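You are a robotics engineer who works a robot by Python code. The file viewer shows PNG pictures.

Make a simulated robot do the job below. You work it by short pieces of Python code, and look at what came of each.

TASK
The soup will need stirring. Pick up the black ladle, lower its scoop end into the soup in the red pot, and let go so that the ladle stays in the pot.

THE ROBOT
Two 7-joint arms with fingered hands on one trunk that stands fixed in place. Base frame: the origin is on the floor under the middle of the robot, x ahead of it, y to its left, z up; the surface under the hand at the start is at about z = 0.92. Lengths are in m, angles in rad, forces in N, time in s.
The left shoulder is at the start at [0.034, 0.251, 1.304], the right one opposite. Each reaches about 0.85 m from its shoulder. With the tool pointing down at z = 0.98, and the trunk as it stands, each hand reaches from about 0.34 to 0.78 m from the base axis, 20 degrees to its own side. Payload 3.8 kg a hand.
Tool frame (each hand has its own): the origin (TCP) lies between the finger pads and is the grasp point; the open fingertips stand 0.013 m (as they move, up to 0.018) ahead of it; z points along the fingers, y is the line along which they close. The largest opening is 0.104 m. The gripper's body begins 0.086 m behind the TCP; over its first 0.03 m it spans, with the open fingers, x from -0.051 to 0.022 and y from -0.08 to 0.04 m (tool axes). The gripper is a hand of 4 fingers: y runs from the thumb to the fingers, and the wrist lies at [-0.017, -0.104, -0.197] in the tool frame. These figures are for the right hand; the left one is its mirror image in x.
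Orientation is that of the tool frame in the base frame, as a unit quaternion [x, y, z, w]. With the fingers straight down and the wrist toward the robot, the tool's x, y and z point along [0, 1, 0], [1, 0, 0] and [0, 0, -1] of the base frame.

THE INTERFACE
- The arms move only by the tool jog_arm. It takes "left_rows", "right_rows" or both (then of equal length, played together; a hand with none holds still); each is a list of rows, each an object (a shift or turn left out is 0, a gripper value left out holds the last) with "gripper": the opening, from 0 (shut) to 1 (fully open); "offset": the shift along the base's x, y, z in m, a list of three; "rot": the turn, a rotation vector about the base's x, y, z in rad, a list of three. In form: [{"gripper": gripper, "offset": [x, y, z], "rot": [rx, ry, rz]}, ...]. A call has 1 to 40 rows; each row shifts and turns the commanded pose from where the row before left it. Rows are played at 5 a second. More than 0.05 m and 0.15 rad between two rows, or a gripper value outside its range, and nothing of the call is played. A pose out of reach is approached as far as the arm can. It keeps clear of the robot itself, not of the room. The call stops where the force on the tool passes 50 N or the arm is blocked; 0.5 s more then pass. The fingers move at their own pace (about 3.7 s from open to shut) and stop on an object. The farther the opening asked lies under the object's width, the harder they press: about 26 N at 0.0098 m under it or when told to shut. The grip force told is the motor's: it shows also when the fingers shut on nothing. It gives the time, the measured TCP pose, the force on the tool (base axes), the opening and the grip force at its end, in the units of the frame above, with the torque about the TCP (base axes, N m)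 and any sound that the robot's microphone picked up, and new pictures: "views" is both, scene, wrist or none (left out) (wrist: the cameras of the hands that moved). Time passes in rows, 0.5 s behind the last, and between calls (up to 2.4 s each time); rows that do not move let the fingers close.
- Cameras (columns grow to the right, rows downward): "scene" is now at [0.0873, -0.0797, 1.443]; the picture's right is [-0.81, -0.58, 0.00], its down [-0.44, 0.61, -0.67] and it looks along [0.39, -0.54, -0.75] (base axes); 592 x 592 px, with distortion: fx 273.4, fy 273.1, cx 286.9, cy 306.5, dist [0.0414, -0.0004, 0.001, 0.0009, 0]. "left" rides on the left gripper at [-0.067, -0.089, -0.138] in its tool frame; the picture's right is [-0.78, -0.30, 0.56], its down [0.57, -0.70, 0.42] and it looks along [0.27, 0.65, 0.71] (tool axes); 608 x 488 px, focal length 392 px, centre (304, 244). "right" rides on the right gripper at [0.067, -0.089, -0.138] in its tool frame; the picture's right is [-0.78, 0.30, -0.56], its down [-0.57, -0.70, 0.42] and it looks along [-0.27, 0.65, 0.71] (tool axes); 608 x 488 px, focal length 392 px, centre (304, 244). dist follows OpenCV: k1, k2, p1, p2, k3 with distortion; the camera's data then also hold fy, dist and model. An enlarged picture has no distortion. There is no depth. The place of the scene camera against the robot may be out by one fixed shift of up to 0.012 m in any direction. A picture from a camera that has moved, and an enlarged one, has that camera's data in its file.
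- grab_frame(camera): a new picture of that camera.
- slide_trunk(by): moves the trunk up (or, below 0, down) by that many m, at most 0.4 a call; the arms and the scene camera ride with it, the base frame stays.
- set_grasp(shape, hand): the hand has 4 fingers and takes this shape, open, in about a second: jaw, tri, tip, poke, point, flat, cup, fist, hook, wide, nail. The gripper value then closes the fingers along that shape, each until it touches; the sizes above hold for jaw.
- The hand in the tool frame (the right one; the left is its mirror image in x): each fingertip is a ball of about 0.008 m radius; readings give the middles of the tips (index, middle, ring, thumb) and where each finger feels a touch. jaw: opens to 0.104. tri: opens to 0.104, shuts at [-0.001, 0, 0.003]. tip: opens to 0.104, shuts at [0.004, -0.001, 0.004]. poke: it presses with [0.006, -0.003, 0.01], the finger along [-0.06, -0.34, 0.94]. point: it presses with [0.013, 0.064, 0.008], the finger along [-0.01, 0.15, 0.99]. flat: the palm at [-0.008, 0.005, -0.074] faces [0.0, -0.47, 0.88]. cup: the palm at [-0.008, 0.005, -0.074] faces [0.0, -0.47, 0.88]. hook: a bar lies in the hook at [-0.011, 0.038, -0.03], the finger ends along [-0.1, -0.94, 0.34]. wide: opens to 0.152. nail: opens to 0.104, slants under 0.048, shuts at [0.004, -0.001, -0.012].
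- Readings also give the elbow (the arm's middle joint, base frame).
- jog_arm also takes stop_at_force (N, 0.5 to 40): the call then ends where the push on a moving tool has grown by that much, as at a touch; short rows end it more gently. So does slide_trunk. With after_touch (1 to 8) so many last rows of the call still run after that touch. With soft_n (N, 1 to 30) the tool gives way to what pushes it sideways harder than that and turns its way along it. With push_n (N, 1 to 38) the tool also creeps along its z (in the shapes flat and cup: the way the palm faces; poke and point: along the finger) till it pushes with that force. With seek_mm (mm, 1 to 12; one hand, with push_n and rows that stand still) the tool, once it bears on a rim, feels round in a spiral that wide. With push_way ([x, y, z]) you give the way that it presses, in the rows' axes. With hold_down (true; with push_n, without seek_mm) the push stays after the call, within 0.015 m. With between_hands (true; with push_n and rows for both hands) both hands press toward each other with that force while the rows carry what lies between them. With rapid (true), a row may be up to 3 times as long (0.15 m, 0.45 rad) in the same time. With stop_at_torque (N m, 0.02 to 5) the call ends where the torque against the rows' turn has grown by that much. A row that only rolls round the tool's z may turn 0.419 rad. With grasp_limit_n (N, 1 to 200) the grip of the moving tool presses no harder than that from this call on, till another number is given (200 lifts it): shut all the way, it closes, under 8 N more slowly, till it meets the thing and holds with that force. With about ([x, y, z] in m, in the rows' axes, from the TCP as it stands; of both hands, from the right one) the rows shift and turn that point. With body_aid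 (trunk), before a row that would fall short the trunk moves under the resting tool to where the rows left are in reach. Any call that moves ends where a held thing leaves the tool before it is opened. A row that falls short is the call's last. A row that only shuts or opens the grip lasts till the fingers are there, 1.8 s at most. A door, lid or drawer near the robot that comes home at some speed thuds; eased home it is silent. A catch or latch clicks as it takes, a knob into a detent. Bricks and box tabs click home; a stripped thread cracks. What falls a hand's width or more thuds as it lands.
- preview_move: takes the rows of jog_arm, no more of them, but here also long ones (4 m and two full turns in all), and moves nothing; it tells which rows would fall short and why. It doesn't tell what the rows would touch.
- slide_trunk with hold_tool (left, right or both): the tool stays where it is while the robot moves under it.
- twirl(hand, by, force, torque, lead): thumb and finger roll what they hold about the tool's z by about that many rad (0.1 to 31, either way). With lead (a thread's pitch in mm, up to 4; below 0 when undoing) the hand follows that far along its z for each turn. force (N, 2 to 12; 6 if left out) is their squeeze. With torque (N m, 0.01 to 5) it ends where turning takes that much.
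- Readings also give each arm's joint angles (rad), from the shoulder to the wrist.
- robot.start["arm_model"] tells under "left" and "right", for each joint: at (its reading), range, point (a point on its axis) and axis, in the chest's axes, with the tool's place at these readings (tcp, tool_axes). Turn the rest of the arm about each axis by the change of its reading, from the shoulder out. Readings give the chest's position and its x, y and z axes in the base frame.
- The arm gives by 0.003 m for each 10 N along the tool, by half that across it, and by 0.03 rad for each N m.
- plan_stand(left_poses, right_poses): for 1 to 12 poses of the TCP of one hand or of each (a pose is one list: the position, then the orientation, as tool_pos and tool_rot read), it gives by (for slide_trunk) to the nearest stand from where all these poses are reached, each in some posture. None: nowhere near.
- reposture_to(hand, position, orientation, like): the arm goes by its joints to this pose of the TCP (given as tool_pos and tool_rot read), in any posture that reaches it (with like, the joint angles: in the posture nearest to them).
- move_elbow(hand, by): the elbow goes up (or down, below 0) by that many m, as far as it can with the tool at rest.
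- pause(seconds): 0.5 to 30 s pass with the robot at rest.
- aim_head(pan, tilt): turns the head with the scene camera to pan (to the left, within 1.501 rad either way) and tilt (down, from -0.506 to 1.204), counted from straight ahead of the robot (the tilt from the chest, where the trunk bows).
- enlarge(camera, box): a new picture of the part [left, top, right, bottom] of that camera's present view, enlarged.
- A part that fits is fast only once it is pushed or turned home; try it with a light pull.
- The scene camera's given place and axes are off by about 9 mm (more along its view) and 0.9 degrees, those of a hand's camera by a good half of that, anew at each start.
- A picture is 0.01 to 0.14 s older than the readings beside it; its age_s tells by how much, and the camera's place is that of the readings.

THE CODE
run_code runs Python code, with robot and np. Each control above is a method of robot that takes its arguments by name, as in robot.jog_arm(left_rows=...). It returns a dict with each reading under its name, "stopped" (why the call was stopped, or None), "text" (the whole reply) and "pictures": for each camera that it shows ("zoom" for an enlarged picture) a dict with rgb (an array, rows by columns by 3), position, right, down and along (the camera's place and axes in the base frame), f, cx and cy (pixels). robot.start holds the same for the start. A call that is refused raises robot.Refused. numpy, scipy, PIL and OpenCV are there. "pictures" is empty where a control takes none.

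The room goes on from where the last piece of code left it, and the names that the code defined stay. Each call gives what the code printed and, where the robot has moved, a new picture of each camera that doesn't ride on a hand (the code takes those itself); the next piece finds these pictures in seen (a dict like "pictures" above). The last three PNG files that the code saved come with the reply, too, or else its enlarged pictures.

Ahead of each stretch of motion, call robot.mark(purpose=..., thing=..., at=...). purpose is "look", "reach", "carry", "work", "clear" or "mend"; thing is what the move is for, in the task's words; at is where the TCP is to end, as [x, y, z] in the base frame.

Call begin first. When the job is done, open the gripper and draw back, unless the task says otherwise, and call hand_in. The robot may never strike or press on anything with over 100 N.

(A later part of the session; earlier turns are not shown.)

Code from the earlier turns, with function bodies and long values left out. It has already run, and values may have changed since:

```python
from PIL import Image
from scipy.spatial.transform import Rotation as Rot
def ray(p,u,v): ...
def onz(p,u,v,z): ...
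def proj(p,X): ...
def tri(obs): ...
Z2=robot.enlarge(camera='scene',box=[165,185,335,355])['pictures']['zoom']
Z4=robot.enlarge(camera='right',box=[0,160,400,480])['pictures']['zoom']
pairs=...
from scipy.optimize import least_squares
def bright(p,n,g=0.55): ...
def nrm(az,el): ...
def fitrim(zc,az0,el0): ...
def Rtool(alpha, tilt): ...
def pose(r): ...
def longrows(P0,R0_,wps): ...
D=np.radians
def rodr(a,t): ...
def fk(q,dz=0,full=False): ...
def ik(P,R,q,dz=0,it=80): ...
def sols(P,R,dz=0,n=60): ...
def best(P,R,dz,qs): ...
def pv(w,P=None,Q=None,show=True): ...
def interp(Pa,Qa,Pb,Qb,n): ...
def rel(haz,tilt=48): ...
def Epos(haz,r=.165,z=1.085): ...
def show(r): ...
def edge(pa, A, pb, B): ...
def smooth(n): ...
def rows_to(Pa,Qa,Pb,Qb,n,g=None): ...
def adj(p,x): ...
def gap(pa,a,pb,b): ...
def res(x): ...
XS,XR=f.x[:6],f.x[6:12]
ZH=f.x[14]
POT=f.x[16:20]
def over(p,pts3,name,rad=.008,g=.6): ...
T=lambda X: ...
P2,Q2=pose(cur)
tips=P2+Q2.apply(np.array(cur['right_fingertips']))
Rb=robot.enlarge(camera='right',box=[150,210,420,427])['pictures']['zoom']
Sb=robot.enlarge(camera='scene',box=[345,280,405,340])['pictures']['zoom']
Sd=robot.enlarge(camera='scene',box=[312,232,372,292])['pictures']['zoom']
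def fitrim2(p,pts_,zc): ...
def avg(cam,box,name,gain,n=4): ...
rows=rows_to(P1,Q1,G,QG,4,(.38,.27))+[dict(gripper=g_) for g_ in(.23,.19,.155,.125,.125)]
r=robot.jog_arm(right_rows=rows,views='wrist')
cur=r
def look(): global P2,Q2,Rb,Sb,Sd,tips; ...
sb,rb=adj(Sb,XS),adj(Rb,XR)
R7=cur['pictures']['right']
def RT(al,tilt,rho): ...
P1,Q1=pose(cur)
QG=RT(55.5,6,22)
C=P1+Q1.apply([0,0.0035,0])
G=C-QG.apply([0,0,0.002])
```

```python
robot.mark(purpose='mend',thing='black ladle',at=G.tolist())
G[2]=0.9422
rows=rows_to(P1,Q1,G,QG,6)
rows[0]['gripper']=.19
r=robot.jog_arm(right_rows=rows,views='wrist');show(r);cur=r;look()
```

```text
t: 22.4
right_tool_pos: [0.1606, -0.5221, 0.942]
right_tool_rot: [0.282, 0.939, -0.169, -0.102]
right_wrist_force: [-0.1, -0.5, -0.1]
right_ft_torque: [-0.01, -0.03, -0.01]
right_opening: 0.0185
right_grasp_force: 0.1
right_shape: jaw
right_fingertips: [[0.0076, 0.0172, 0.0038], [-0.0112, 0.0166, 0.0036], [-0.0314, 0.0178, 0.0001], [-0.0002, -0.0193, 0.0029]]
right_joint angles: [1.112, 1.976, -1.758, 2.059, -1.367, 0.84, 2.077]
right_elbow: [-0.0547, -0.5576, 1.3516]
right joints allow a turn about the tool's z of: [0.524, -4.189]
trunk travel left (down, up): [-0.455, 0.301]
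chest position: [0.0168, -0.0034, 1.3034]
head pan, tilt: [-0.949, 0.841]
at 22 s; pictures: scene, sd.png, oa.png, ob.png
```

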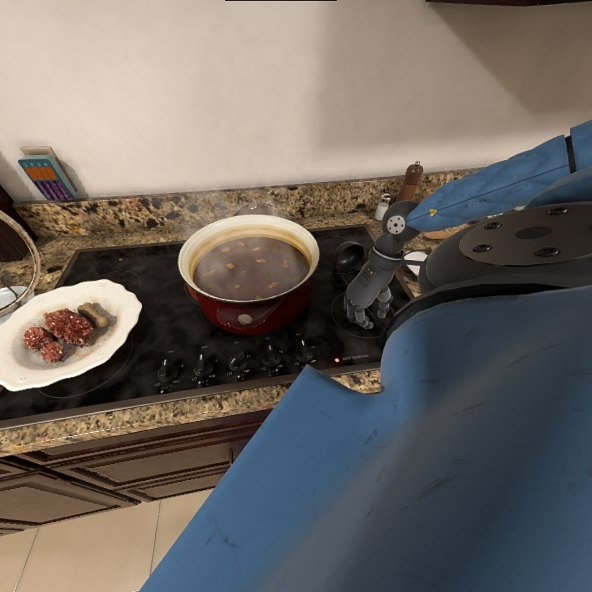

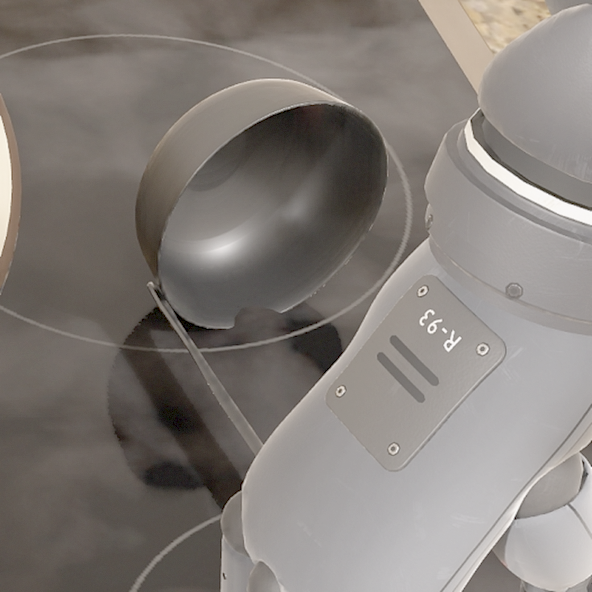

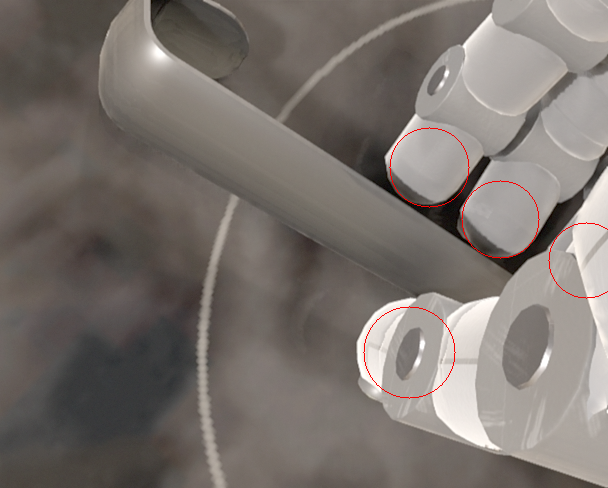

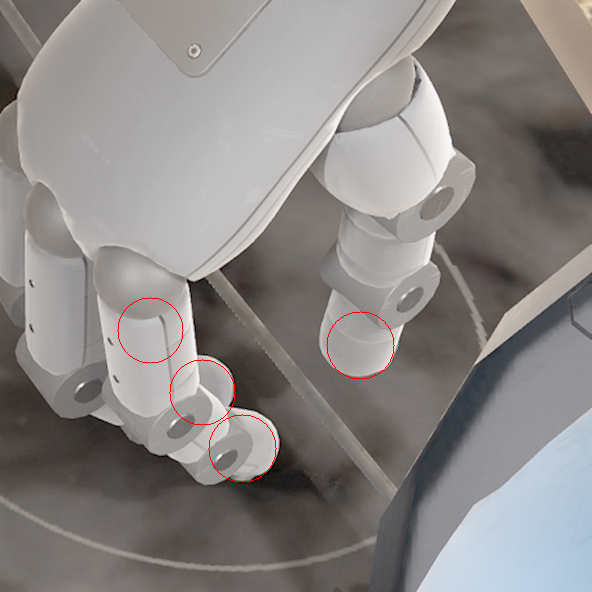

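```python
sb,rb=adj(Sb,XS),adj(Rb,XR)
for A in([(207,279),(386,503)],[(219,271),(396,488)]):
    print(T(edge(sb,A,rb,[(280,123),(400,200),(512,274)])),'\n',T(edge(sb,A,rb,[(235,196),(330,248),(415,293)])))
print('index',T(tri([(sb,249,440),(rb,425,165)])[0]),'thumb',T(tri([(sb,357,343),(rb,402,347)])[0]))
```

```text
[[ 0.0398  0.001  -0.003 ]
 [ 0.0144  0.0009 -0.0043]
 [-0.0114  0.0008 -0.0051]] 
 [[ 0.0363 -0.0037  0.0178]
 [ 0.0159 -0.0034  0.0154]
 [-0.0028 -0.0031  0.0127]]
[[ 0.0407 -0.0019 -0.0071]
 [ 0.0161 -0.0019 -0.0082]
 [-0.009  -0.0019 -0.0089]] 
 [[ 0.0374 -0.0065  0.0128]
 [ 0.0177 -0.0062  0.0106]
 [-0.0005 -0.0058  0.0082]]
index [0.0089 0.0153 0.0012] thumb [ 0.0003 -0.0189  0.0027]
at 22 s; pictures: none, as the robot has not moved
```

```python
P1,Q1=pose(cur);d=Q1.apply([0,-0.002,0.002])
robot.mark(purpose='mend',thing='black ladle',at=(P1+d).tolist())
rows=[dict(offset=(d/2).tolist(),gripper=.14),dict(offset=(d/2).tolist(),gripper=.10),dict(gripper=0),dict(),dict()]
r=robot.jog_arm(right_rows=rows,views='wrist');show(r);cur=r;look()
```

```text
t: 24.2
right_tool_pos: [0.1593, -0.5247, 0.9404]
right_tool_rot: [0.282, 0.939, -0.168, -0.103]
right_wrist_force: [0.1, 0.6, -0.5]
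right_mean force: [-0.15, 0.05, 0.11]
right_ft_torque: [0.03, 0.06, 0.01]
right_opening: 0.0001
right_grasp_force: 25.8
right_shape: jaw
right_fingertips: [[0.0067, 0.0066, 0.0039], [-0.0115, 0.0061, 0.0041], [-0.03, 0.0052, 0.0001], [0.0001, -0.0081, 0.002]]
right_touch: [[0.0081, 0.0021, 0.0028], [-0.0115, 0.0005, 0.002], [-0.0296, 0.0003, -0.0012], [0.0, -0.0024, 0.0029]]
right_joint angles: [1.112, 1.976, -1.761, 2.053, -1.36, 0.84, 2.063]
right_elbow: [-0.0584, -0.5602, 1.3461]
right joints allow a turn about the tool's z of: [0.524, -4.189]
trunk travel left (down, up): [-0.455, 0.301]
chest position: [0.0168, -0.0035, 1.3034]
head pan, tilt: [-0.949, 0.841]
at 24 s; pictures: scene, sd.png, oa.png, ob.png
```

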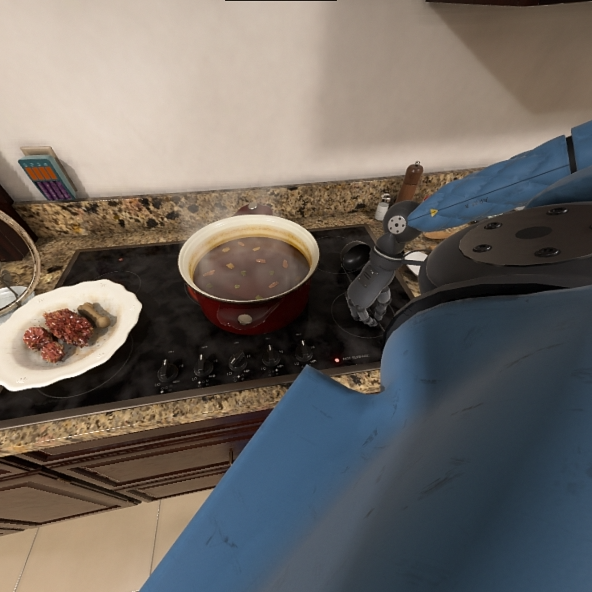

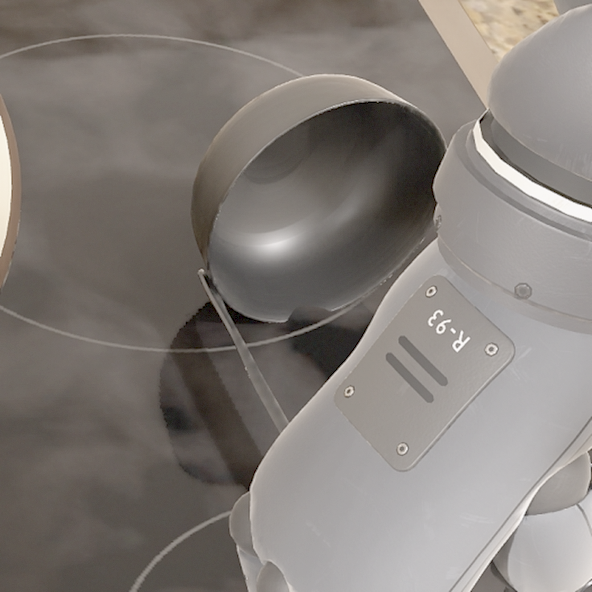

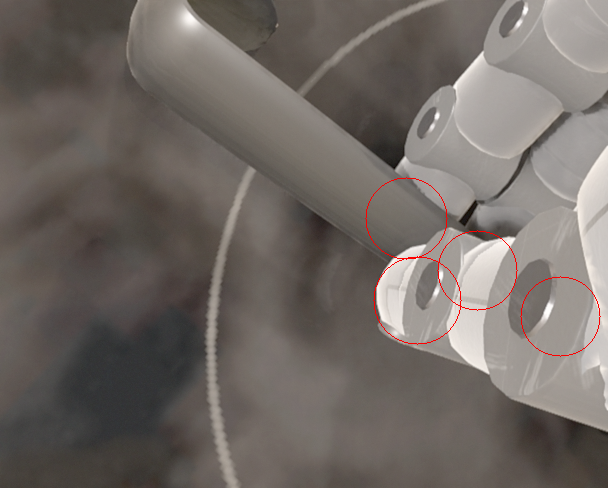

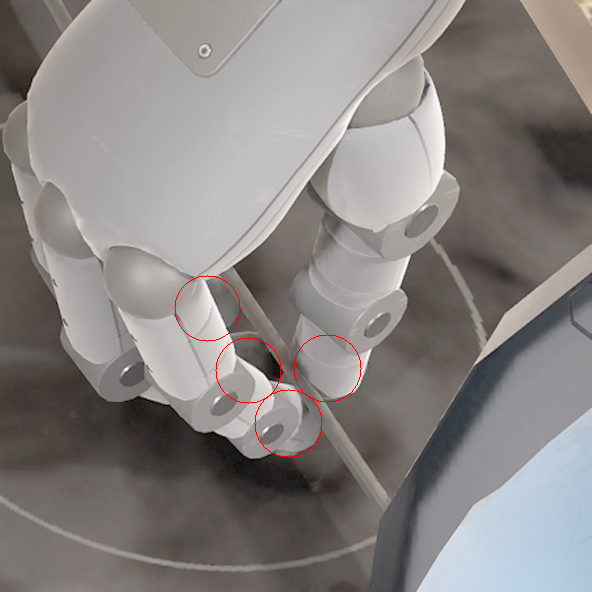

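```python
rimG=[(365,101),(405,106),(435,126),(445,148),(320,114),(275,142),(238,181),(214,225),(207,262),(218,296),(245,316),(275,322),(350,305),(385,281)]
sd=adj(Sd,XS);c,n,x,e=fitrim2(sd,rimG,ZH+.041);o,d=ray(sd,208,275);N=c+ .0425*(lambda v:v/np.linalg.norm(v))(o+d*((c-o)@n)/(d@n)-c)
print(c,np.degrees(x[2:4]),x[4],e,N);cT,nT,NT=T(c),Q2.inv().apply(n),T(N);print(cT,nT,NT)
Rg=cur['pictures']['right']
P1,Q1=pose(cur);L=P1+[0.02,0.015,0.19]
print(pv([(L,Q1)],P1,Q1))
robot.mark(purpose='carry',thing='black ladle',at=L.tolist())
r=robot.jog_arm(right_rows=rows_to(P1,Q1,L,Q1,11),views='wrist');show(r);cur=r
P2,Q2=pose(cur)
R8=r['pictures']['right']
Image.fromarray(np.hstack([(255*(p['rgb']/255.)**.6).astype(np.uint8) for p in(Rg,R8)])).save('r8.png')
Sd=robot.enlarge(camera='scene',box=[320,150,440,270])['pictures']['zoom']
over(adj(Sd,XS),P2+Q2.apply([cT,NT]),'sd.png',rad=.003)
```

```text
[ 0.2833 -0.6737  0.9634] [143.7444   2.9077] 0.04206186714621569 0.0005510595285504044 [ 0.3066 -0.6407  0.9503]
[-0.1834 -0.0641 -0.0186] [0.9984 0.0458 0.0333] [-0.1852 -0.0218 -0.0217]
every row is in reach
t: 26.8
right_tool_pos: [0.1793, -0.5095, 1.131]
right_tool_rot: [0.281, 0.939, -0.167, -0.105]
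right_wrist_force: [0.0, 0.1, -1.5]
right_ft_torque: [0.11, 0.07, -0.01]
right_opening: 0.0001
right_grasp_force: 26.2
right_shape: jaw
right_fingertips: [[0.0077, 0.0045, 0.003], [-0.0115, 0.0082, 0.0049], [-0.0291, -0.0002, -0.001], [-0.0016, -0.008, 0.0022]]
right_touch: [[0.0068, 0.0006, 0.0025], [-0.0119, 0.0032, 0.0061], -, [-0.001, -0.0037, 0.0025]]
right_joint angles: [1.196, 2.147, -1.19, 2.169, -1.103, 1.391, 2.203]
right_elbow: [-0.0993, -0.536, 1.3756]
right joints allow a turn about the tool's z of: [0.698, -1.222]
trunk travel left (down, up): [-0.455, 0.301]
chest position: [0.0173, -0.0025, 1.3038]
head pan, tilt: [-0.949, 0.841]
at 27 s; pictures: scene, r8.png, sd.png
```

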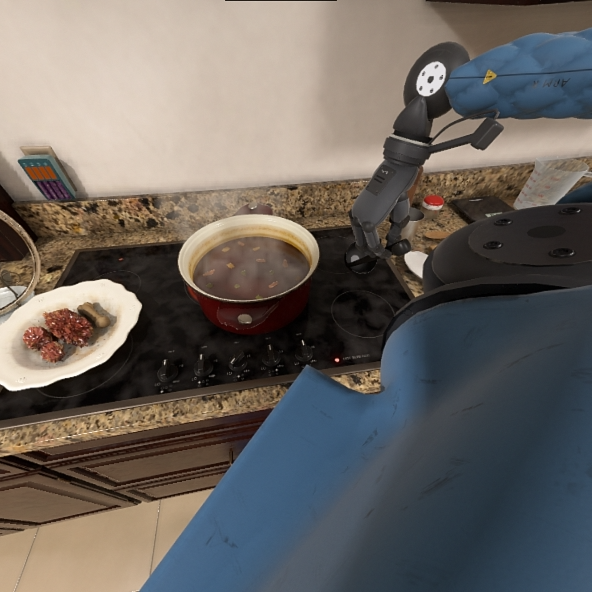

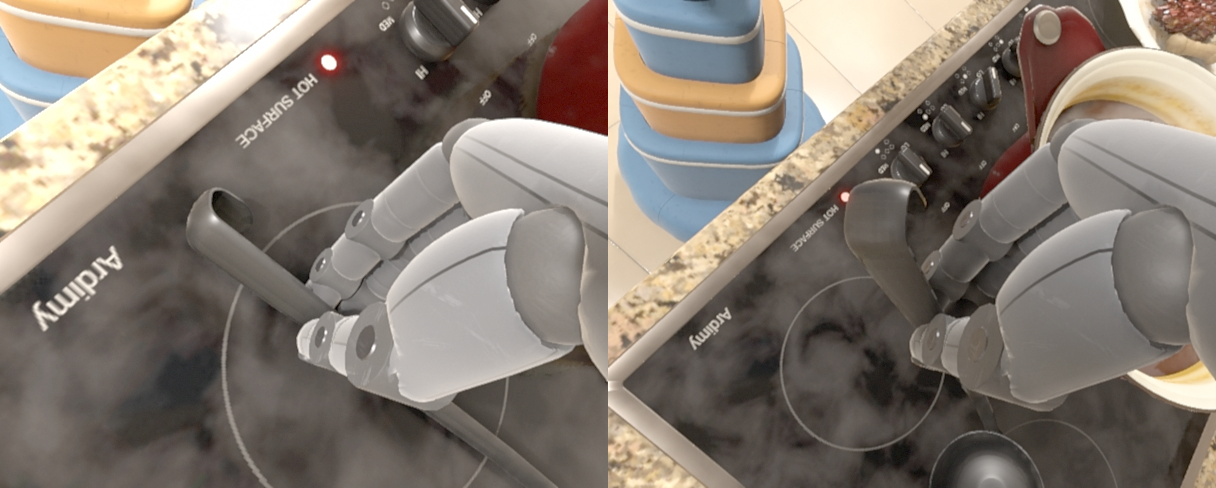

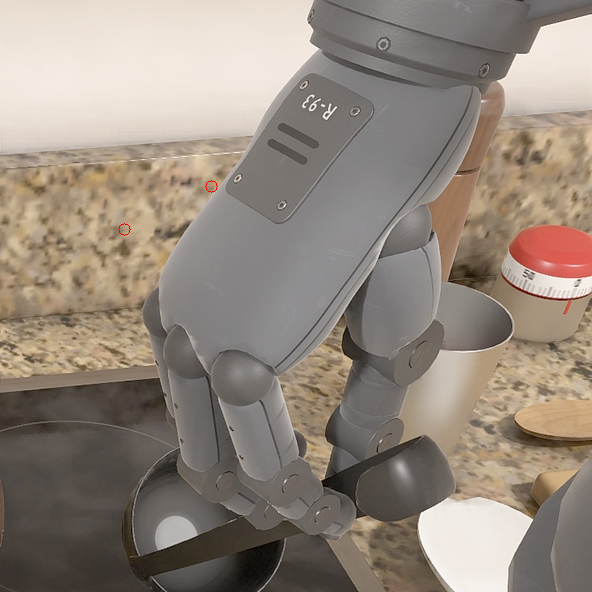

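```python
Sd=robot.enlarge(camera='scene',box=[338,210,418,290])['pictures']['zoom'];bright(Sd,'sd.png',.55)
Rh=robot.enlarge(camera='right',box=[200,160,440,353])['pictures']['zoom'];bright(Rh,'rh.png',.6)
Ri=robot.enlarge(camera='right',box=[290,344,470,488])['pictures']['zoom'];bright(Ri,'ri.png',.6)
```

```text
at 27 s; pictures: sd.png, rh.png, ri.png
```

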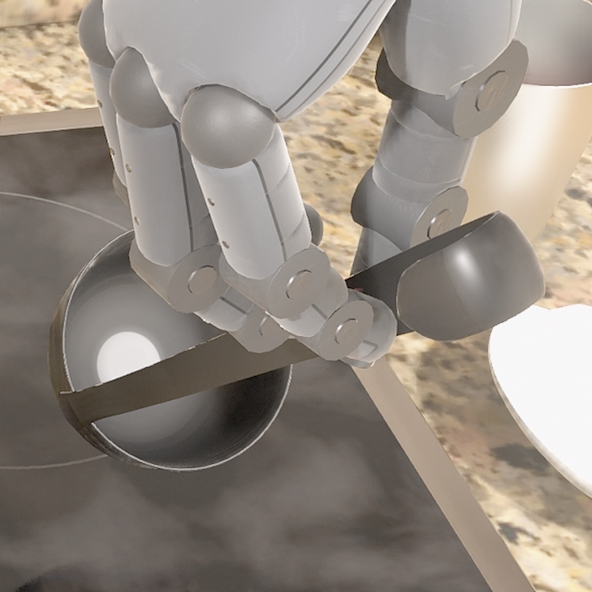

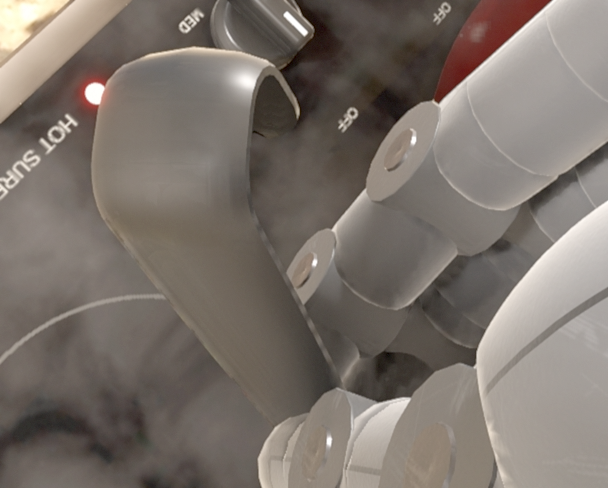

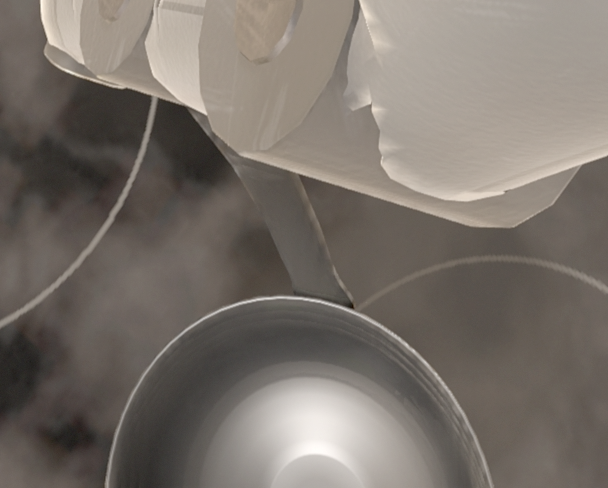

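```python
def fit2(obs,c0,az0=2.5,el0=.8):
    def res(x):
        c=x[:3];n=nrm(x[3],x[4]);r=[]
        for p,pp in obs:
            for u,v in pp:
                o,d=ray(p,u,v);X=o+d*((c-o)@n)/(d@n);r.append(np.linalg.norm(X-c)-.042)
        return r
    f=least_squares(res,[*c0,az0,el0]);return f.x[:3],nrm(*f.x[3:]),np.degrees(f.x[3:]),np.abs(f.fun).max()
sd,ri=adj(Sd,XS),adj(Ri,XR)
c,n,ang,e=fit2([(sd,[(132,231),(95,260),(70,302),(63,345),(72,390),(110,443),(170,469),(220,462),(262,434),(286,395),(291,368)]),(ri,[(106,485),(120,420),(160,355),(220,310),(285,296),(350,308),(410,346),(460,405),(490,480)])],[.25,-.62,1.0])
N,e2=tri([(sd,76,407),(ri,323,300)])
print(c,ang,e,N,e2,np.linalg.norm(N-c),np.linalg.norm(N-P2))
h=(P2+Q2.apply([0,-.001,.002])-N);h/=np.linalg.norm(h);print('handle az,el',np.degrees([np.arctan2(h[1],h[0]),np.arcsin(h[2])]))
cT,nT,NT,hT=T(c),Q2.inv().apply(n),T(N),Q2.inv().apply(h);print(cT,nT,NT,hT)
t=c-N;t-=h*(t@h);t/=np.linalg.norm(t);tT=Q2.inv().apply(t);up=np.array([0,0,1.])-h*h[2];up/=np.linalg.norm(up);print('roll',np.degrees(np.arccos(t@up)),tT)
z2,z4=adj(Z2,XS),adj(Z4,XR)
print('pot',POT,'soup z',np.mean([tri([(z2,*a),(z4,*b)])[0][2] for a,b in pairs[:-1]]))
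zs=np.mean([tri([(z2,*a),(z4,*b)])[0][2] for a,b in pairs[:-1]])
sp=[(250,98),(150,130),(80,210),(64,290),(90,385),(170,462),(260,482),(350,460),(425,385),(450,290),(420,185),(345,118)]
print(least_squares(lambda x:[np.linalg.norm(onz(z4,u,v,zs)[:2]-x[:2])-x[2] for u,v in sp],[.45,-.44,.13]).x)
print('front handle rivet',onz(z2,278,465,POT[2]),'foot',[np.linalg.norm(onz(z2,u,v,.93)[:2]-POT[:2]) for u,v in((300,521),(200,495),(400,505))])
```

```text
[ 0.2585 -0.6354  1.0017] [142.5498  45.0426] 0.0006492056552940828 [ 0.2766 -0.5988  0.9908] [8.310728592249274e-05, 8.310728592259145e-05] 0.04233660436472591 0.19260284175431833
handle az,el [138.2021  46.4344]
[-0.1492 -0.0118  0.1283] [ 0.775  -0.2025 -0.5987] [-0.1445  0.0301  0.1237] [ 0.7548 -0.1622 -0.6356]
roll 68.62587399376159 [-0.1165 -0.9867  0.1134]
pot [ 0.448  -0.4379  1.056   0.1558] soup z 1.0004790811871105
[ 0.4502 -0.4388  0.1377]
front handle rivet [ 0.3286 -0.2862  1.056 ] foot [np.float64(0.13785997055444527), np.float64(0.13394438531694391), np.float64(0.14152907718321062)]
at 27 s; pictures: none, as the robot has not moved
```

```python
rh=adj(Rh,XR)
for a,b in(((347,333),(305,270)),((301,285),(402,150)),((440,222),(316,455))): print(T(tri([(sd,*a),(rh,*b)])[0]))
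LT=np.stack([hT,tT,np.cross(hT,tT)],1)   # ladle axes in tool
def Lframe(az,el,phi):
    h=nrm(D(az),D(el));up=np.array([0,0,1.])-h*h[2];up/=np.linalg.norm(up);sd_=np.cross(up,h)
    t=up*np.cos(D(phi))+sd_*np.sin(D(phi));return np.stack([h,t,np.cross(h,t)],1)
print('check',(Rot.from_matrix(Lframe(138.2,46.4,68.6)@LT.T)*Q2.inv()).magnitude())
def handpts(op=0):
    P=[]
    for x0,x1,dz in((.007,.012,0),(-.011,-.011,0),(-.03,-.036,-.003)):
        ch=np.array([[x0,.007+op,.003+dz,.008],[x0,.019+op*.8,-.012+dz,.011],[(x0+x1)/2,.030+op*.5,-.036+dz,.012],[x1,.022,-.078,.013]])
        for a,b in zip(ch,ch[1:]): P+=[a+(b-a)*k for k in(0,.33,.66,1)]
    ch=np.array([[0,-.008-op,.002,.009],[0,-.022-op*.8,-.018,.013],[0,-.038-op*.4,-.05,.017],[0,-.04,-.09,.02]])
    for a,b in zip(ch,ch[1:]): P+=[a+(b-a)*k for k in(0,.33,.66,1)]
    P+=[[-.03,-.01,-.1,.022],[-.017,-.05,-.135,.033],[-.017,-.104,-.197,.045],[.067,-.089,-.138,.035]]
    return np.array(P)
PCn=POT[:2]+[.001,-.0005];ZR=POT[2]
def potdist(W):
    rr=np.linalg.norm(W[:,:2]-PCn,axis=1)
    d=np.hypot(np.maximum(np.maximum(rr-.157,.14-rr),0),np.maximum(W[:,2]-ZR,0))
    u=(W[:,:2]-PCn)@[np.cos(D(128)),np.sin(D(128))];v=(W[:,:2]-PCn)@[-np.sin(D(128)),np.cos(D(128))]
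    dh=np.sqrt(np.maximum(np.maximum(np.abs(u)-.212,.15-np.abs(u)),0)**2+np.maximum(np.abs(v)-.055,0)**2+np.maximum(W[:,2]-ZR-.004,0)**2)
    return np.minimum(d,dh)
def release(az,el,phi,gap=.006,zc=.972):
    Lf=Lframe(az,el,phi);h,t=Lf[:,0],Lf[:,1]
    zN=zc-.042*t[2];s=(ZR-zN)/h[2]
    v=h*s-.042*t;u=v[:2]/np.linalg.norm(v[:2])   # bowl centre -> rim contact runs radially
    X=np.r_[PCn+u*(.150-(gap+.008*np.sin(D(phi)))/h[2]),ZR];N=X-h*s
    Q=Rot.from_matrix(Lf@LT.T);return N-Q.apply(NT),Q,N+.042*t
qc=np.array(cur['right_joint angles'])
for phi in(68,45,25,0):
  for az in(60,80,100,120,140,165):
    P,Q,c_=release(az,50,phi);cl=[]
    for op in(0,.018):
        hp_=handpts(op);cl.append((potdist(P+Q.apply(hp_[:,:3]))-hp_[:,3]).min())
    txt=pv([(P2+[0,0,.12],Q2),(P+[0,0,.15],Q),(P,Q)],P2,Q2)
    print(phi,az,np.round(P,3),'rc',round(np.linalg.norm(c_[:2]-PCn),3),'turn',round(np.degrees((Q*Q2.inv()).magnitude())),'clear',np.round(cl,3),txt[:75])
```

```text
[ 0.0167  0.0135 -0.0122]
[ 0.0191  0.0233 -0.0358]
[ 0.0082 -0.0179 -0.0189]
check 0.0007365419919787239
68 60 [ 0.579 -0.322  1.11 ] rc 0.033 turn 78 clear [0.038 0.032] right hand would fall short: row 2, 3 (row 2: joint 2, 7 at its end (1 is a
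68 80 [ 0.531 -0.284  1.11 ] rc 0.033 turn 58 clear [0.038 0.032] right hand would fall short: row 2, 3 (row 2: joint 2, 7 at its end (1 is a
68 100 [ 0.473 -0.266  1.11 ] rc 0.033 turn 38 clear [0.038 0.032] right hand would fall short: row 2, 3 (row 2: joint 2, 7 at its end (1 is a
68 120 [ 0.413 -0.268  1.11 ] rc 0.033 turn 18 clear [0.038 0.032] every row is in reach
68 140 [ 0.356 -0.291  1.11 ] rc 0.033 turn 4 clear [0.035 0.028] every row is in reach
68 165 [ 0.303 -0.344  1.11 ] rc 0.033 turn 27 clear [0.035 0.028] every row is in reach
45 60 [ 0.565 -0.312  1.101] rc 0.022 turn 62 clear [0.026 0.016] right hand would fall short: row 2, 3 (row 2: joint 2, 7 at its end (1 is a
45 80 [ 0.515 -0.28   1.101] rc 0.022 turn 43 clear [0.026 0.016] right hand would fall short: row 2, 3 (row 2: joint 2, 7 at its end (1 is a
45 100 [ 0.457 -0.267  1.101] rc 0.022 turn 26 clear [0.026 0.016] every row is in reach
45 120 [ 0.398 -0.275  1.101] rc 0.022 turn 16 clear [0.026 0.016] every row is in reach
45 140 [ 0.345 -0.302  1.101] rc 0.022 turn 25 clear [0.022 0.011] every row is in reach
45 165 [ 0.297 -0.359  1.101] rc 0.022 turn 47 clear [0.022 0.011] every row is in reach
25 60 [ 0.553 -0.303  1.095] rc 0.016 turn 53 clear [0.015 0.008] right hand would fall short: row 2 (row 2: the arm is stretched; short by 0
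25 80 [ 0.5   -0.275  1.095] rc 0.016 turn 38 clear [0.015 0.008] every row is in reach
25 100 [ 0.441 -0.268  1.095] rc 0.016 turn 29 clear [0.015 0.008] every row is in reach
25 120 [ 0.383 -0.281  1.095] rc 0.016 turn 32 clear [0.014 0.005] every row is in reach
25 140 [ 0.333 -0.313  1.095] rc 0.016 turn 45 clear [ 0.01  -0.001] every row is in reach
25 165 [ 0.291 -0.373  1.095] rc 0.016 turn 66 clear [ 0.01  -0.001] every row is in reach
0 60 [ 0.537 -0.289  1.092] rc 0.017 turn 50 clear [0.008 0.009] right hand would fall short: row 2, 3 (row 2: joint 3, 6 at its end (1 is a
0 80 [ 0.481 -0.268  1.092] rc 0.017 turn 44 clear [0.008 0.009] right hand would fall short: row 2, 3 (row 2: joint 1, 2, 6 at its end (1 i
0 100 [ 0.42  -0.267  1.092] rc 0.017 turn 47 clear [0.008 0.009] right hand would fall short: row 2, 3 (row 2: joint 2, 6 at its end (1 is a
0 120 [ 0.363 -0.287  1.092] rc 0.017 turn 56 clear [-0.002 -0.01 ] right hand would fall short: row 3 (row 3: joint 1, 2 at its end (1 is at t
0 140 [ 0.317 -0.326  1.092] rc 0.017 turn 70 clear [-0.003 -0.011] every row is in reach
0 165 [ 0.282 -0.392  1.092] rc 0.017 turn 90 clear [0.008 0.007] every row is in reach
at 27 s; pictures: scene
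```

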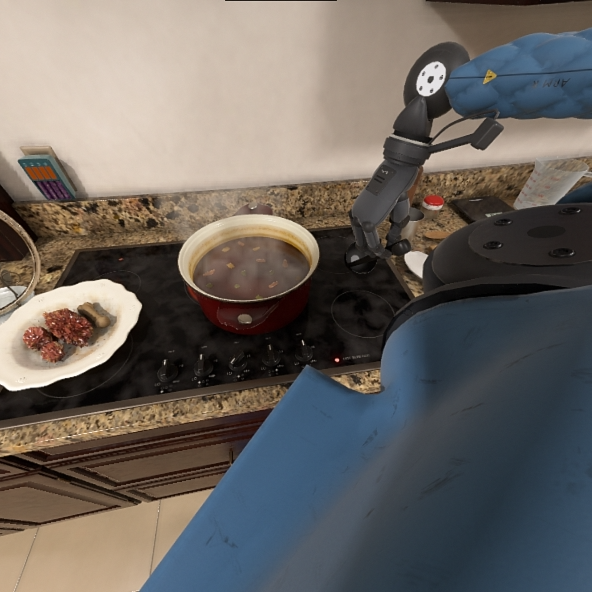

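```python
PE,QE,cE=release(115,49,35)
P1,Q1=pose(cur);c0=P1+Q1.apply(cT)
c3=np.r_[cE[:2],1.075]
B=np.array([c0,c0+[0.0,0.0,.22],c3+[-.02,-.02,.13],c3])
n=24;ks=smooth(n)[1:];rv=(QE*Q1.inv()).as_rotvec();w=[]
for k in ks:
    cc=(1-k)**3*B[0]+3*k*(1-k)**2*B[1]+3*k*k*(1-k)*B[2]+k**3*B[3]
    Q=Rot.from_rotvec(rv*(1-(1-k)**2))*Q1;w.append((cc-Q.apply(cT),Q))
cs=np.array([P+Q.apply(cT) for P,Q in w]);print('bowl clearance',(potdist(cs)-.043).min(),'max z',cs[:,2].max())
hp_=handpts();print('left dist',min(np.linalg.norm((P+Q.apply(hp_[:,:3]))[:,None]-np.array([[.341,-.121,1.394],[.429,-.06,1.257],[.38,-.06,1.33]]),axis=2).min() for P,Q in w))
t_=pv(w+[(PE,QE)],P1,Q1);print(t_,PE,cE)
if t_.startswith('every') and (potdist(cs)-.043).min()>.03:
    robot.mark(purpose='carry',thing='black ladle',at=PE.tolist())
    r=robot.jog_arm(right_rows=longrows(P1,Q1,w),views='wrist');show(r);cur=r
    P2,Q2=pose(cur);R9=r['pictures']['right']
    Image.fromarray(np.hstack([(255*(p['rgb']/255.)**.7).astype(np.uint8) for p in(R8,R9)])).save('r9.png')
    Sd=robot.enlarge(camera='scene',box=[130,130,330,330])['pictures']['zoom']
    over(adj(Sd,XS),P2+Q2.apply([cT,NT]),'sd.png',rad=.003,g=.8)
```

```text
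bowl clearance 0.05985436452148968 max z 1.1702212885669008
left dist 0.13491814920828823
every row is in reach [ 0.4046 -0.2748  1.0947] [ 0.4455 -0.4239  0.972 ]
t: 32.0
right_tool_pos: [0.4063, -0.2757, 1.1965]
right_tool_rot: [0.242, 0.892, -0.306, -0.228]
right_wrist_force: [-0.2, -0.1, -1.1]
right_ft_torque: [0.16, 0.06, -0.01]
right_opening: 0.0001
right_grasp_force: 26.1
right_shape: jaw
right_fingertips: [[0.0077, 0.0045, 0.003], [-0.011, 0.0065, 0.0043], [-0.0291, -0.0002, -0.001], [-0.0003, -0.0079, 0.0032]]
right_touch: [[0.0067, 0.0009, 0.0034], [-0.0124, 0.0033, 0.0046], -, [0.0001, -0.0031, 0.0028]]
right_joint angles: [-0.757, 2.527, 0.703, 1.621, -0.728, 1.433, 2.77]
right_elbow: [0.2473, -0.4222, 1.4798]
right joints allow a turn about the tool's z of: [0.175, -0.873]
trunk travel left (down, up): [-0.455, 0.301]
chest position: [0.018, -0.0014, 1.3029]
head pan, tilt: [-0.949, 0.841]
at 32 s; pictures: scene, r9.png, sd.png
```

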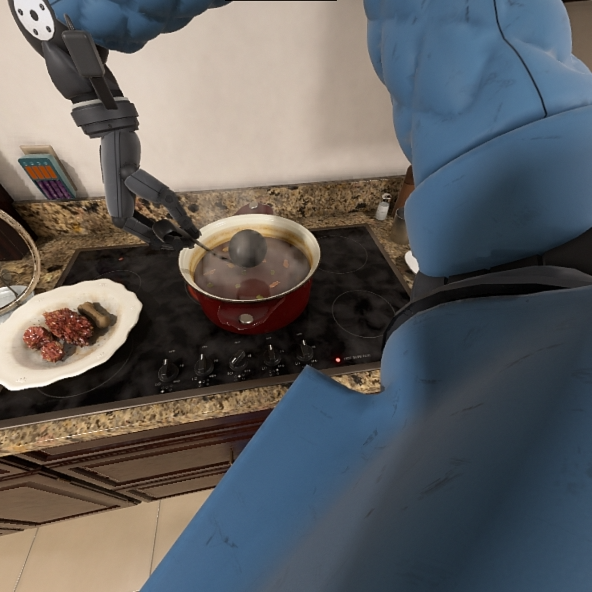

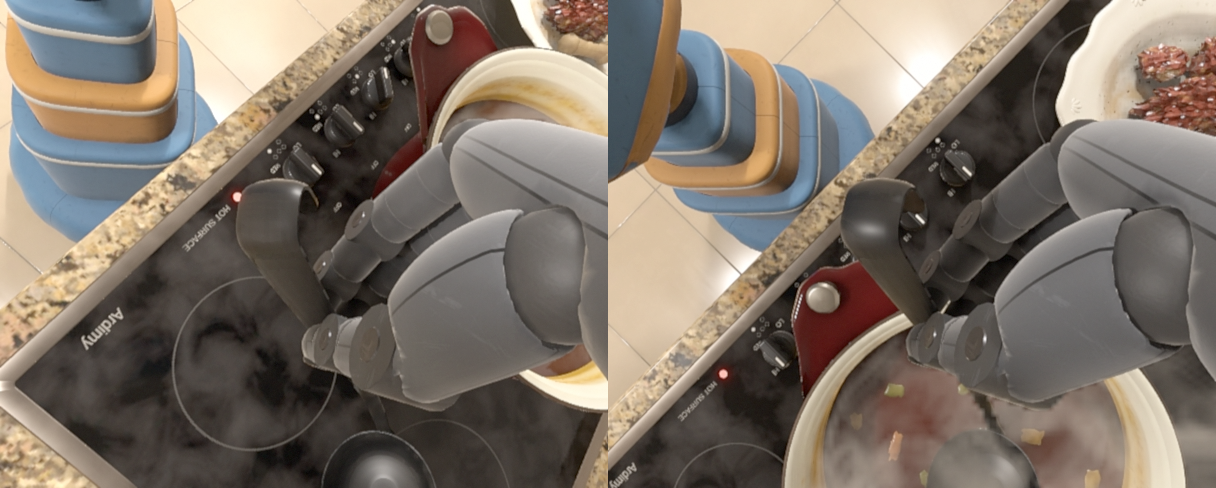

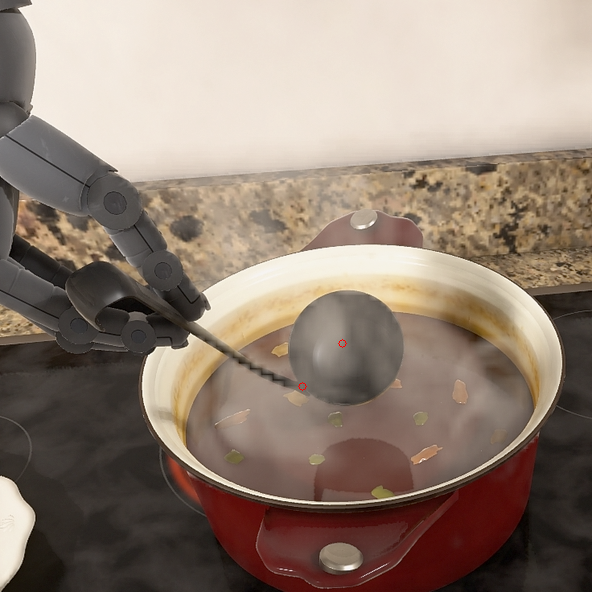

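```python
P1,Q1=pose(cur);E=np.r_[PE[:2]+[0,.002],1.094]
robot.mark(purpose='carry',thing='black ladle',at=E.tolist())
d=E-P1;fr=np.r_[[1]*18,[.6]*4,[.4]*2];fr=fr/fr.sum()
r=robot.jog_arm(right_rows=[dict(offset=(d*k).tolist()) for k in fr],stop_at_force=2.5,views='wrist');show(r);cur=r
def look2():
    global P2,Q2,Sd,R10
    P2,Q2=pose(cur);R10=robot.grab_frame(camera='right')['pictures']['right']
    Image.fromarray(np.hstack([(255*(p['rgb']/255.)**.7).astype(np.uint8) for p in(R9,R10)])).save('r9.png')
    Sd=robot.enlarge(camera='scene',box=[135,180,325,370])['pictures']['zoom']
    over(adj(Sd,XS),P2+Q2.apply([cT,NT]),'sd.png',rad=.003,g=.8)
look2()
```

```text
t: 37.2
right_tool_pos: [0.4035, -0.2716, 1.0948]
right_tool_rot: [0.24, 0.892, -0.307, -0.229]
right_wrist_force: [-0.8, 0.1, -1.6]
right_ft_torque: [0.16, 0.02, -0.01]
right_opening: 0.0001
right_grasp_force: 26.2
right_shape: jaw
right_fingertips: [[0.0064, 0.0066, 0.0035], [-0.011, 0.0065, 0.0043], [-0.0291, -0.0002, -0.001], [-0.0002, -0.0088, 0.0023]]
right_touch: [[0.0071, 0.0014, 0.0046], [-0.0109, 0.003, 0.0046], -, [0.0007, -0.0028, 0.0028]]
right_joint angles: [-0.93, 2.543, 0.644, 1.679, -0.82, 1.208, 2.786]
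right_elbow: [0.2734, -0.4188, 1.4391]
right joints allow a turn about the tool's z of: [0.175, -0.524]
trunk travel left (down, up): [-0.455, 0.301]
chest position: [0.0195, -0.0007, 1.3034]
head pan, tilt: [-0.949, 0.841]
at 37 s; pictures: scene, r9.png, sd.png
```

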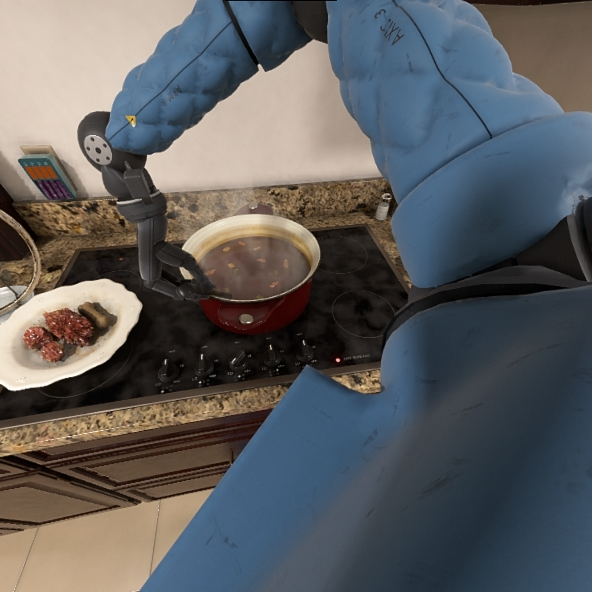

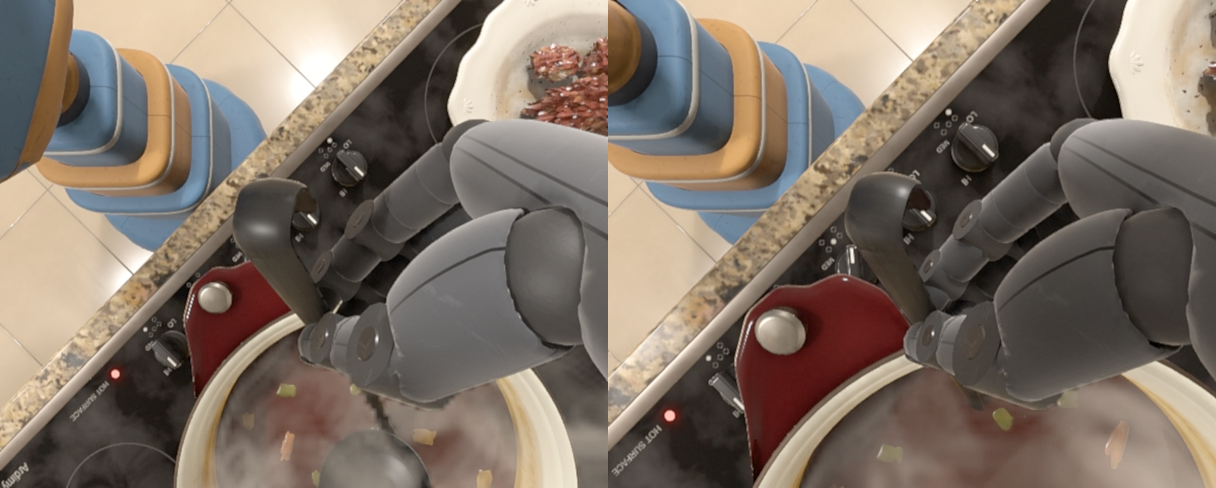

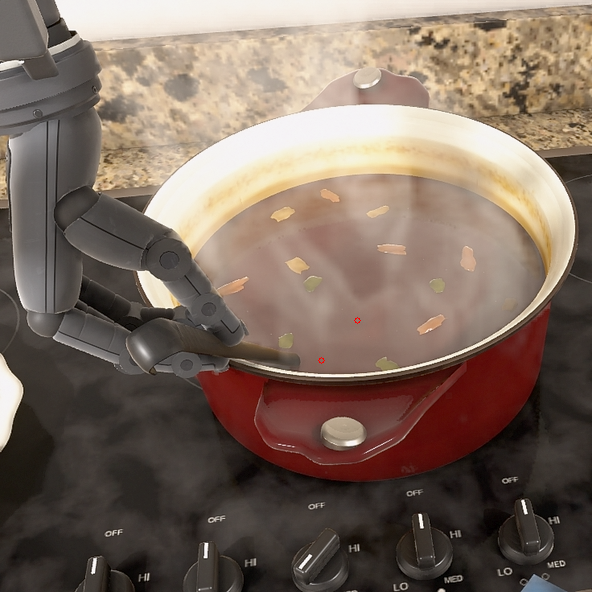

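```python
P1,Q1=pose(cur)
print(pv([(P1+[0,0,-.012],Q1)],P1,Q1))
robot.mark(purpose='carry',thing='black ladle',at=(P1+[0,0,-.007]).tolist())
r=robot.jog_arm(right_rows=[dict(offset=[0,0,-.00175])]*4+[dict()]*2,stop_at_force=2.5,views='wrist');show(r);cur=r
R9=R10;look2()
```

```text
every row is in reach
t: 38.8
right_tool_pos: [0.4057, -0.2721, 1.0885]
right_tool_rot: [0.241, 0.891, -0.308, -0.23]
right_wrist_force: [1.0, -1.0, 0.6]
right_mean force: [0.4, -1.09, 0.45]
right_ft_torque: [0.07, 0.0, 0.01]
right_opening: 0.0001
right_grasp_force: 26.5
right_shape: jaw
right_fingertips: [[0.0064, 0.0066, 0.0035], [-0.0109, 0.006, 0.0036], [-0.0291, -0.0002, -0.001], [-0.0002, -0.0088, 0.0023]]
right_touch: [[0.0066, 0.0009, 0.0035], [-0.0109, 0.0011, 0.0037], -, [0.0001, -0.0029, 0.0019]]
right_joint angles: [-0.953, 2.534, 0.66, 1.677, -0.843, 1.206, 2.798]
right_elbow: [0.2778, -0.4191, 1.4345]
right joints allow a turn about the tool's z of: [0.175, -0.524]
trunk travel left (down, up): [-0.455, 0.301]
chest position: [0.0196, -0.0009, 1.3033]
head pan, tilt: [-0.949, 0.841]
at 39 s; pictures: scene, r9.png, sd.png
```

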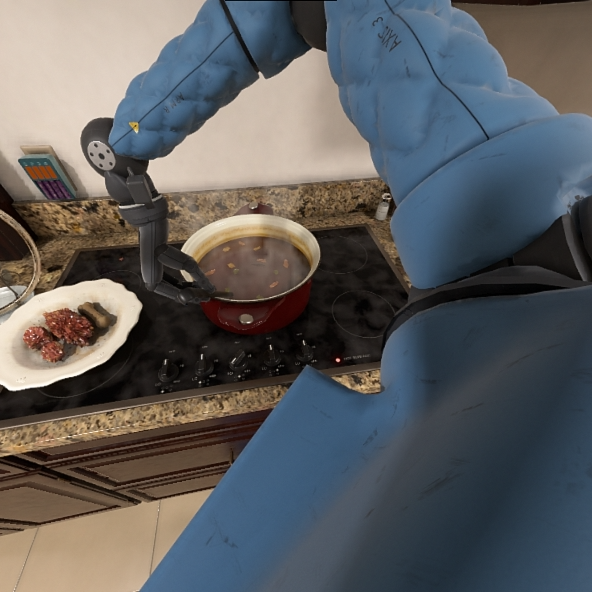

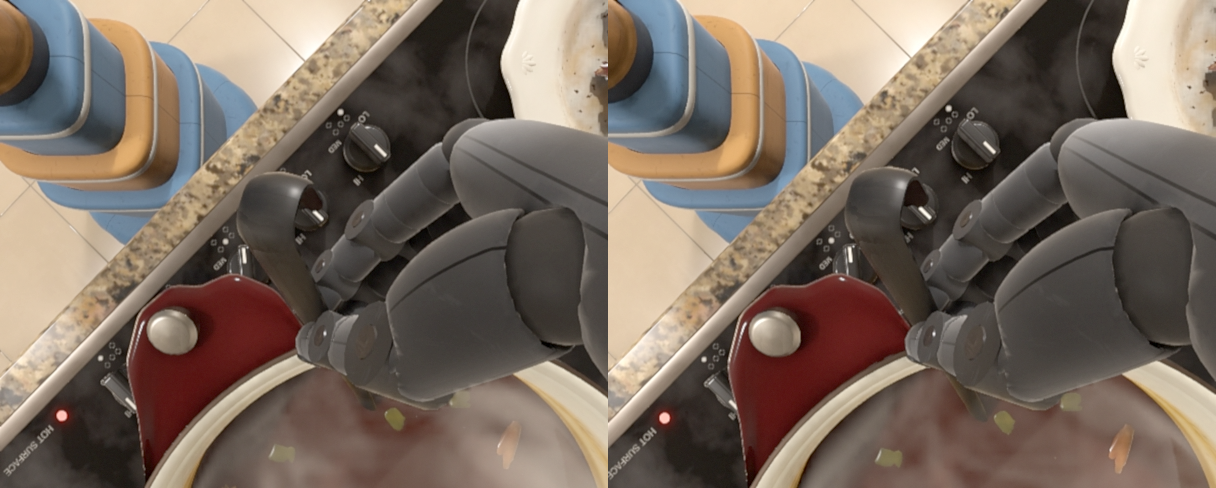

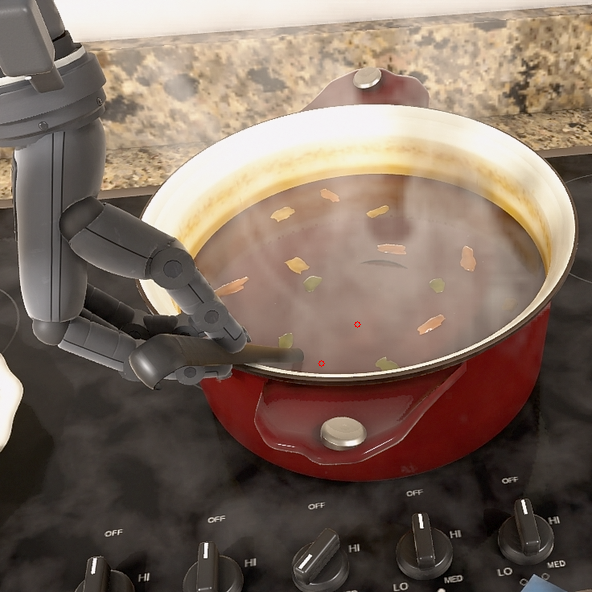

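```python
P1,Q1=pose(cur)
for op in(0,.008,.017):
    hp_=handpts(op);print(op,(potdist(P1+Q1.apply(hp_[:,:3]))-hp_[:,3]).min())
print(Q1.as_matrix())
robot.mark(purpose='clear',thing='black ladle',at=P1.tolist())
r=robot.jog_arm(right_rows=[dict(gripper=g_) for g_ in(.06,.13,.2,.27,.33,.33)],views='wrist');show(r);cur=r
R9=R10;look2()
```

```text
0 0.012045829463174902
0.008 0.0071439705631793065
0.017 0.004862139135687688
[[-0.778   0.2879 -0.5585]
 [ 0.5713  0.694  -0.4381]
 [ 0.2615 -0.6599 -0.7044]]
t: 41.8
right_tool_pos: [0.4056, -0.2725, 1.0878]
right_tool_rot: [0.243, 0.891, -0.309, -0.23]
right_wrist_force: [0.3, 0.4, 0.1]
right_mean force: [0.06, -0.22, 0.01]
right_ft_torque: [0.03, -0.05, 0.02]
right_opening: 0.0329
right_grasp_force: 0.1
right_shape: jaw
right_fingertips: [[0.009, 0.0242, 0.0038], [-0.011, 0.0252, 0.0035], [-0.0326, 0.0251, 0.0006], [-0.0003, -0.0262, 0.0021]]
right_joint angles: [-0.953, 2.538, 0.66, 1.677, -0.845, 1.204, 2.8]
right_elbow: [0.2804, -0.4168, 1.4353]
right joints allow a turn about the tool's z of: [0.175, -0.524]
trunk travel left (down, up): [-0.455, 0.301]
chest position: [0.0194, -0.0006, 1.3033]
head pan, tilt: [-0.949, 0.841]
at 42 s; pictures: scene, r9.png, sd.png
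```

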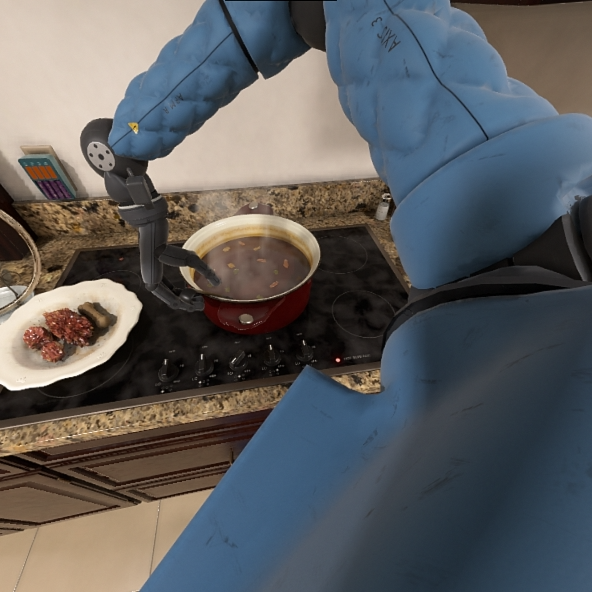

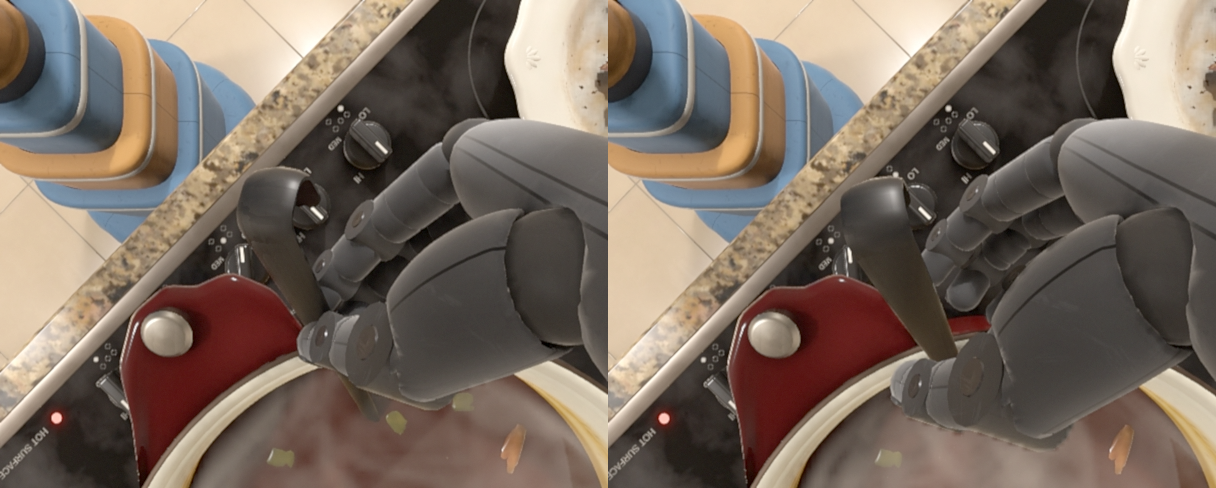

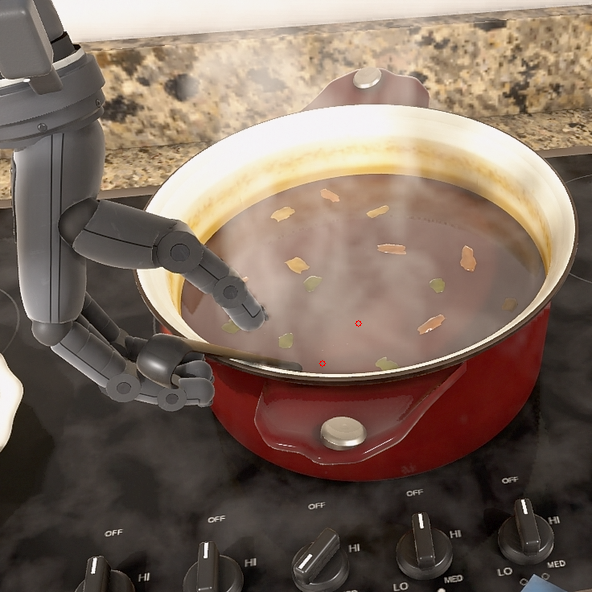

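```python
Sj=robot.enlarge(camera='scene',box=[165,260,240,335])['pictures']['zoom'];bright(Sj,'sj.png',.6)
Rj=robot.enlarge(camera='right',box=[190,165,450,374])['pictures']['zoom'];bright(Rj,'rj.png',.6)
```

```text
at 42 s; pictures: sj.png, rj.png
```

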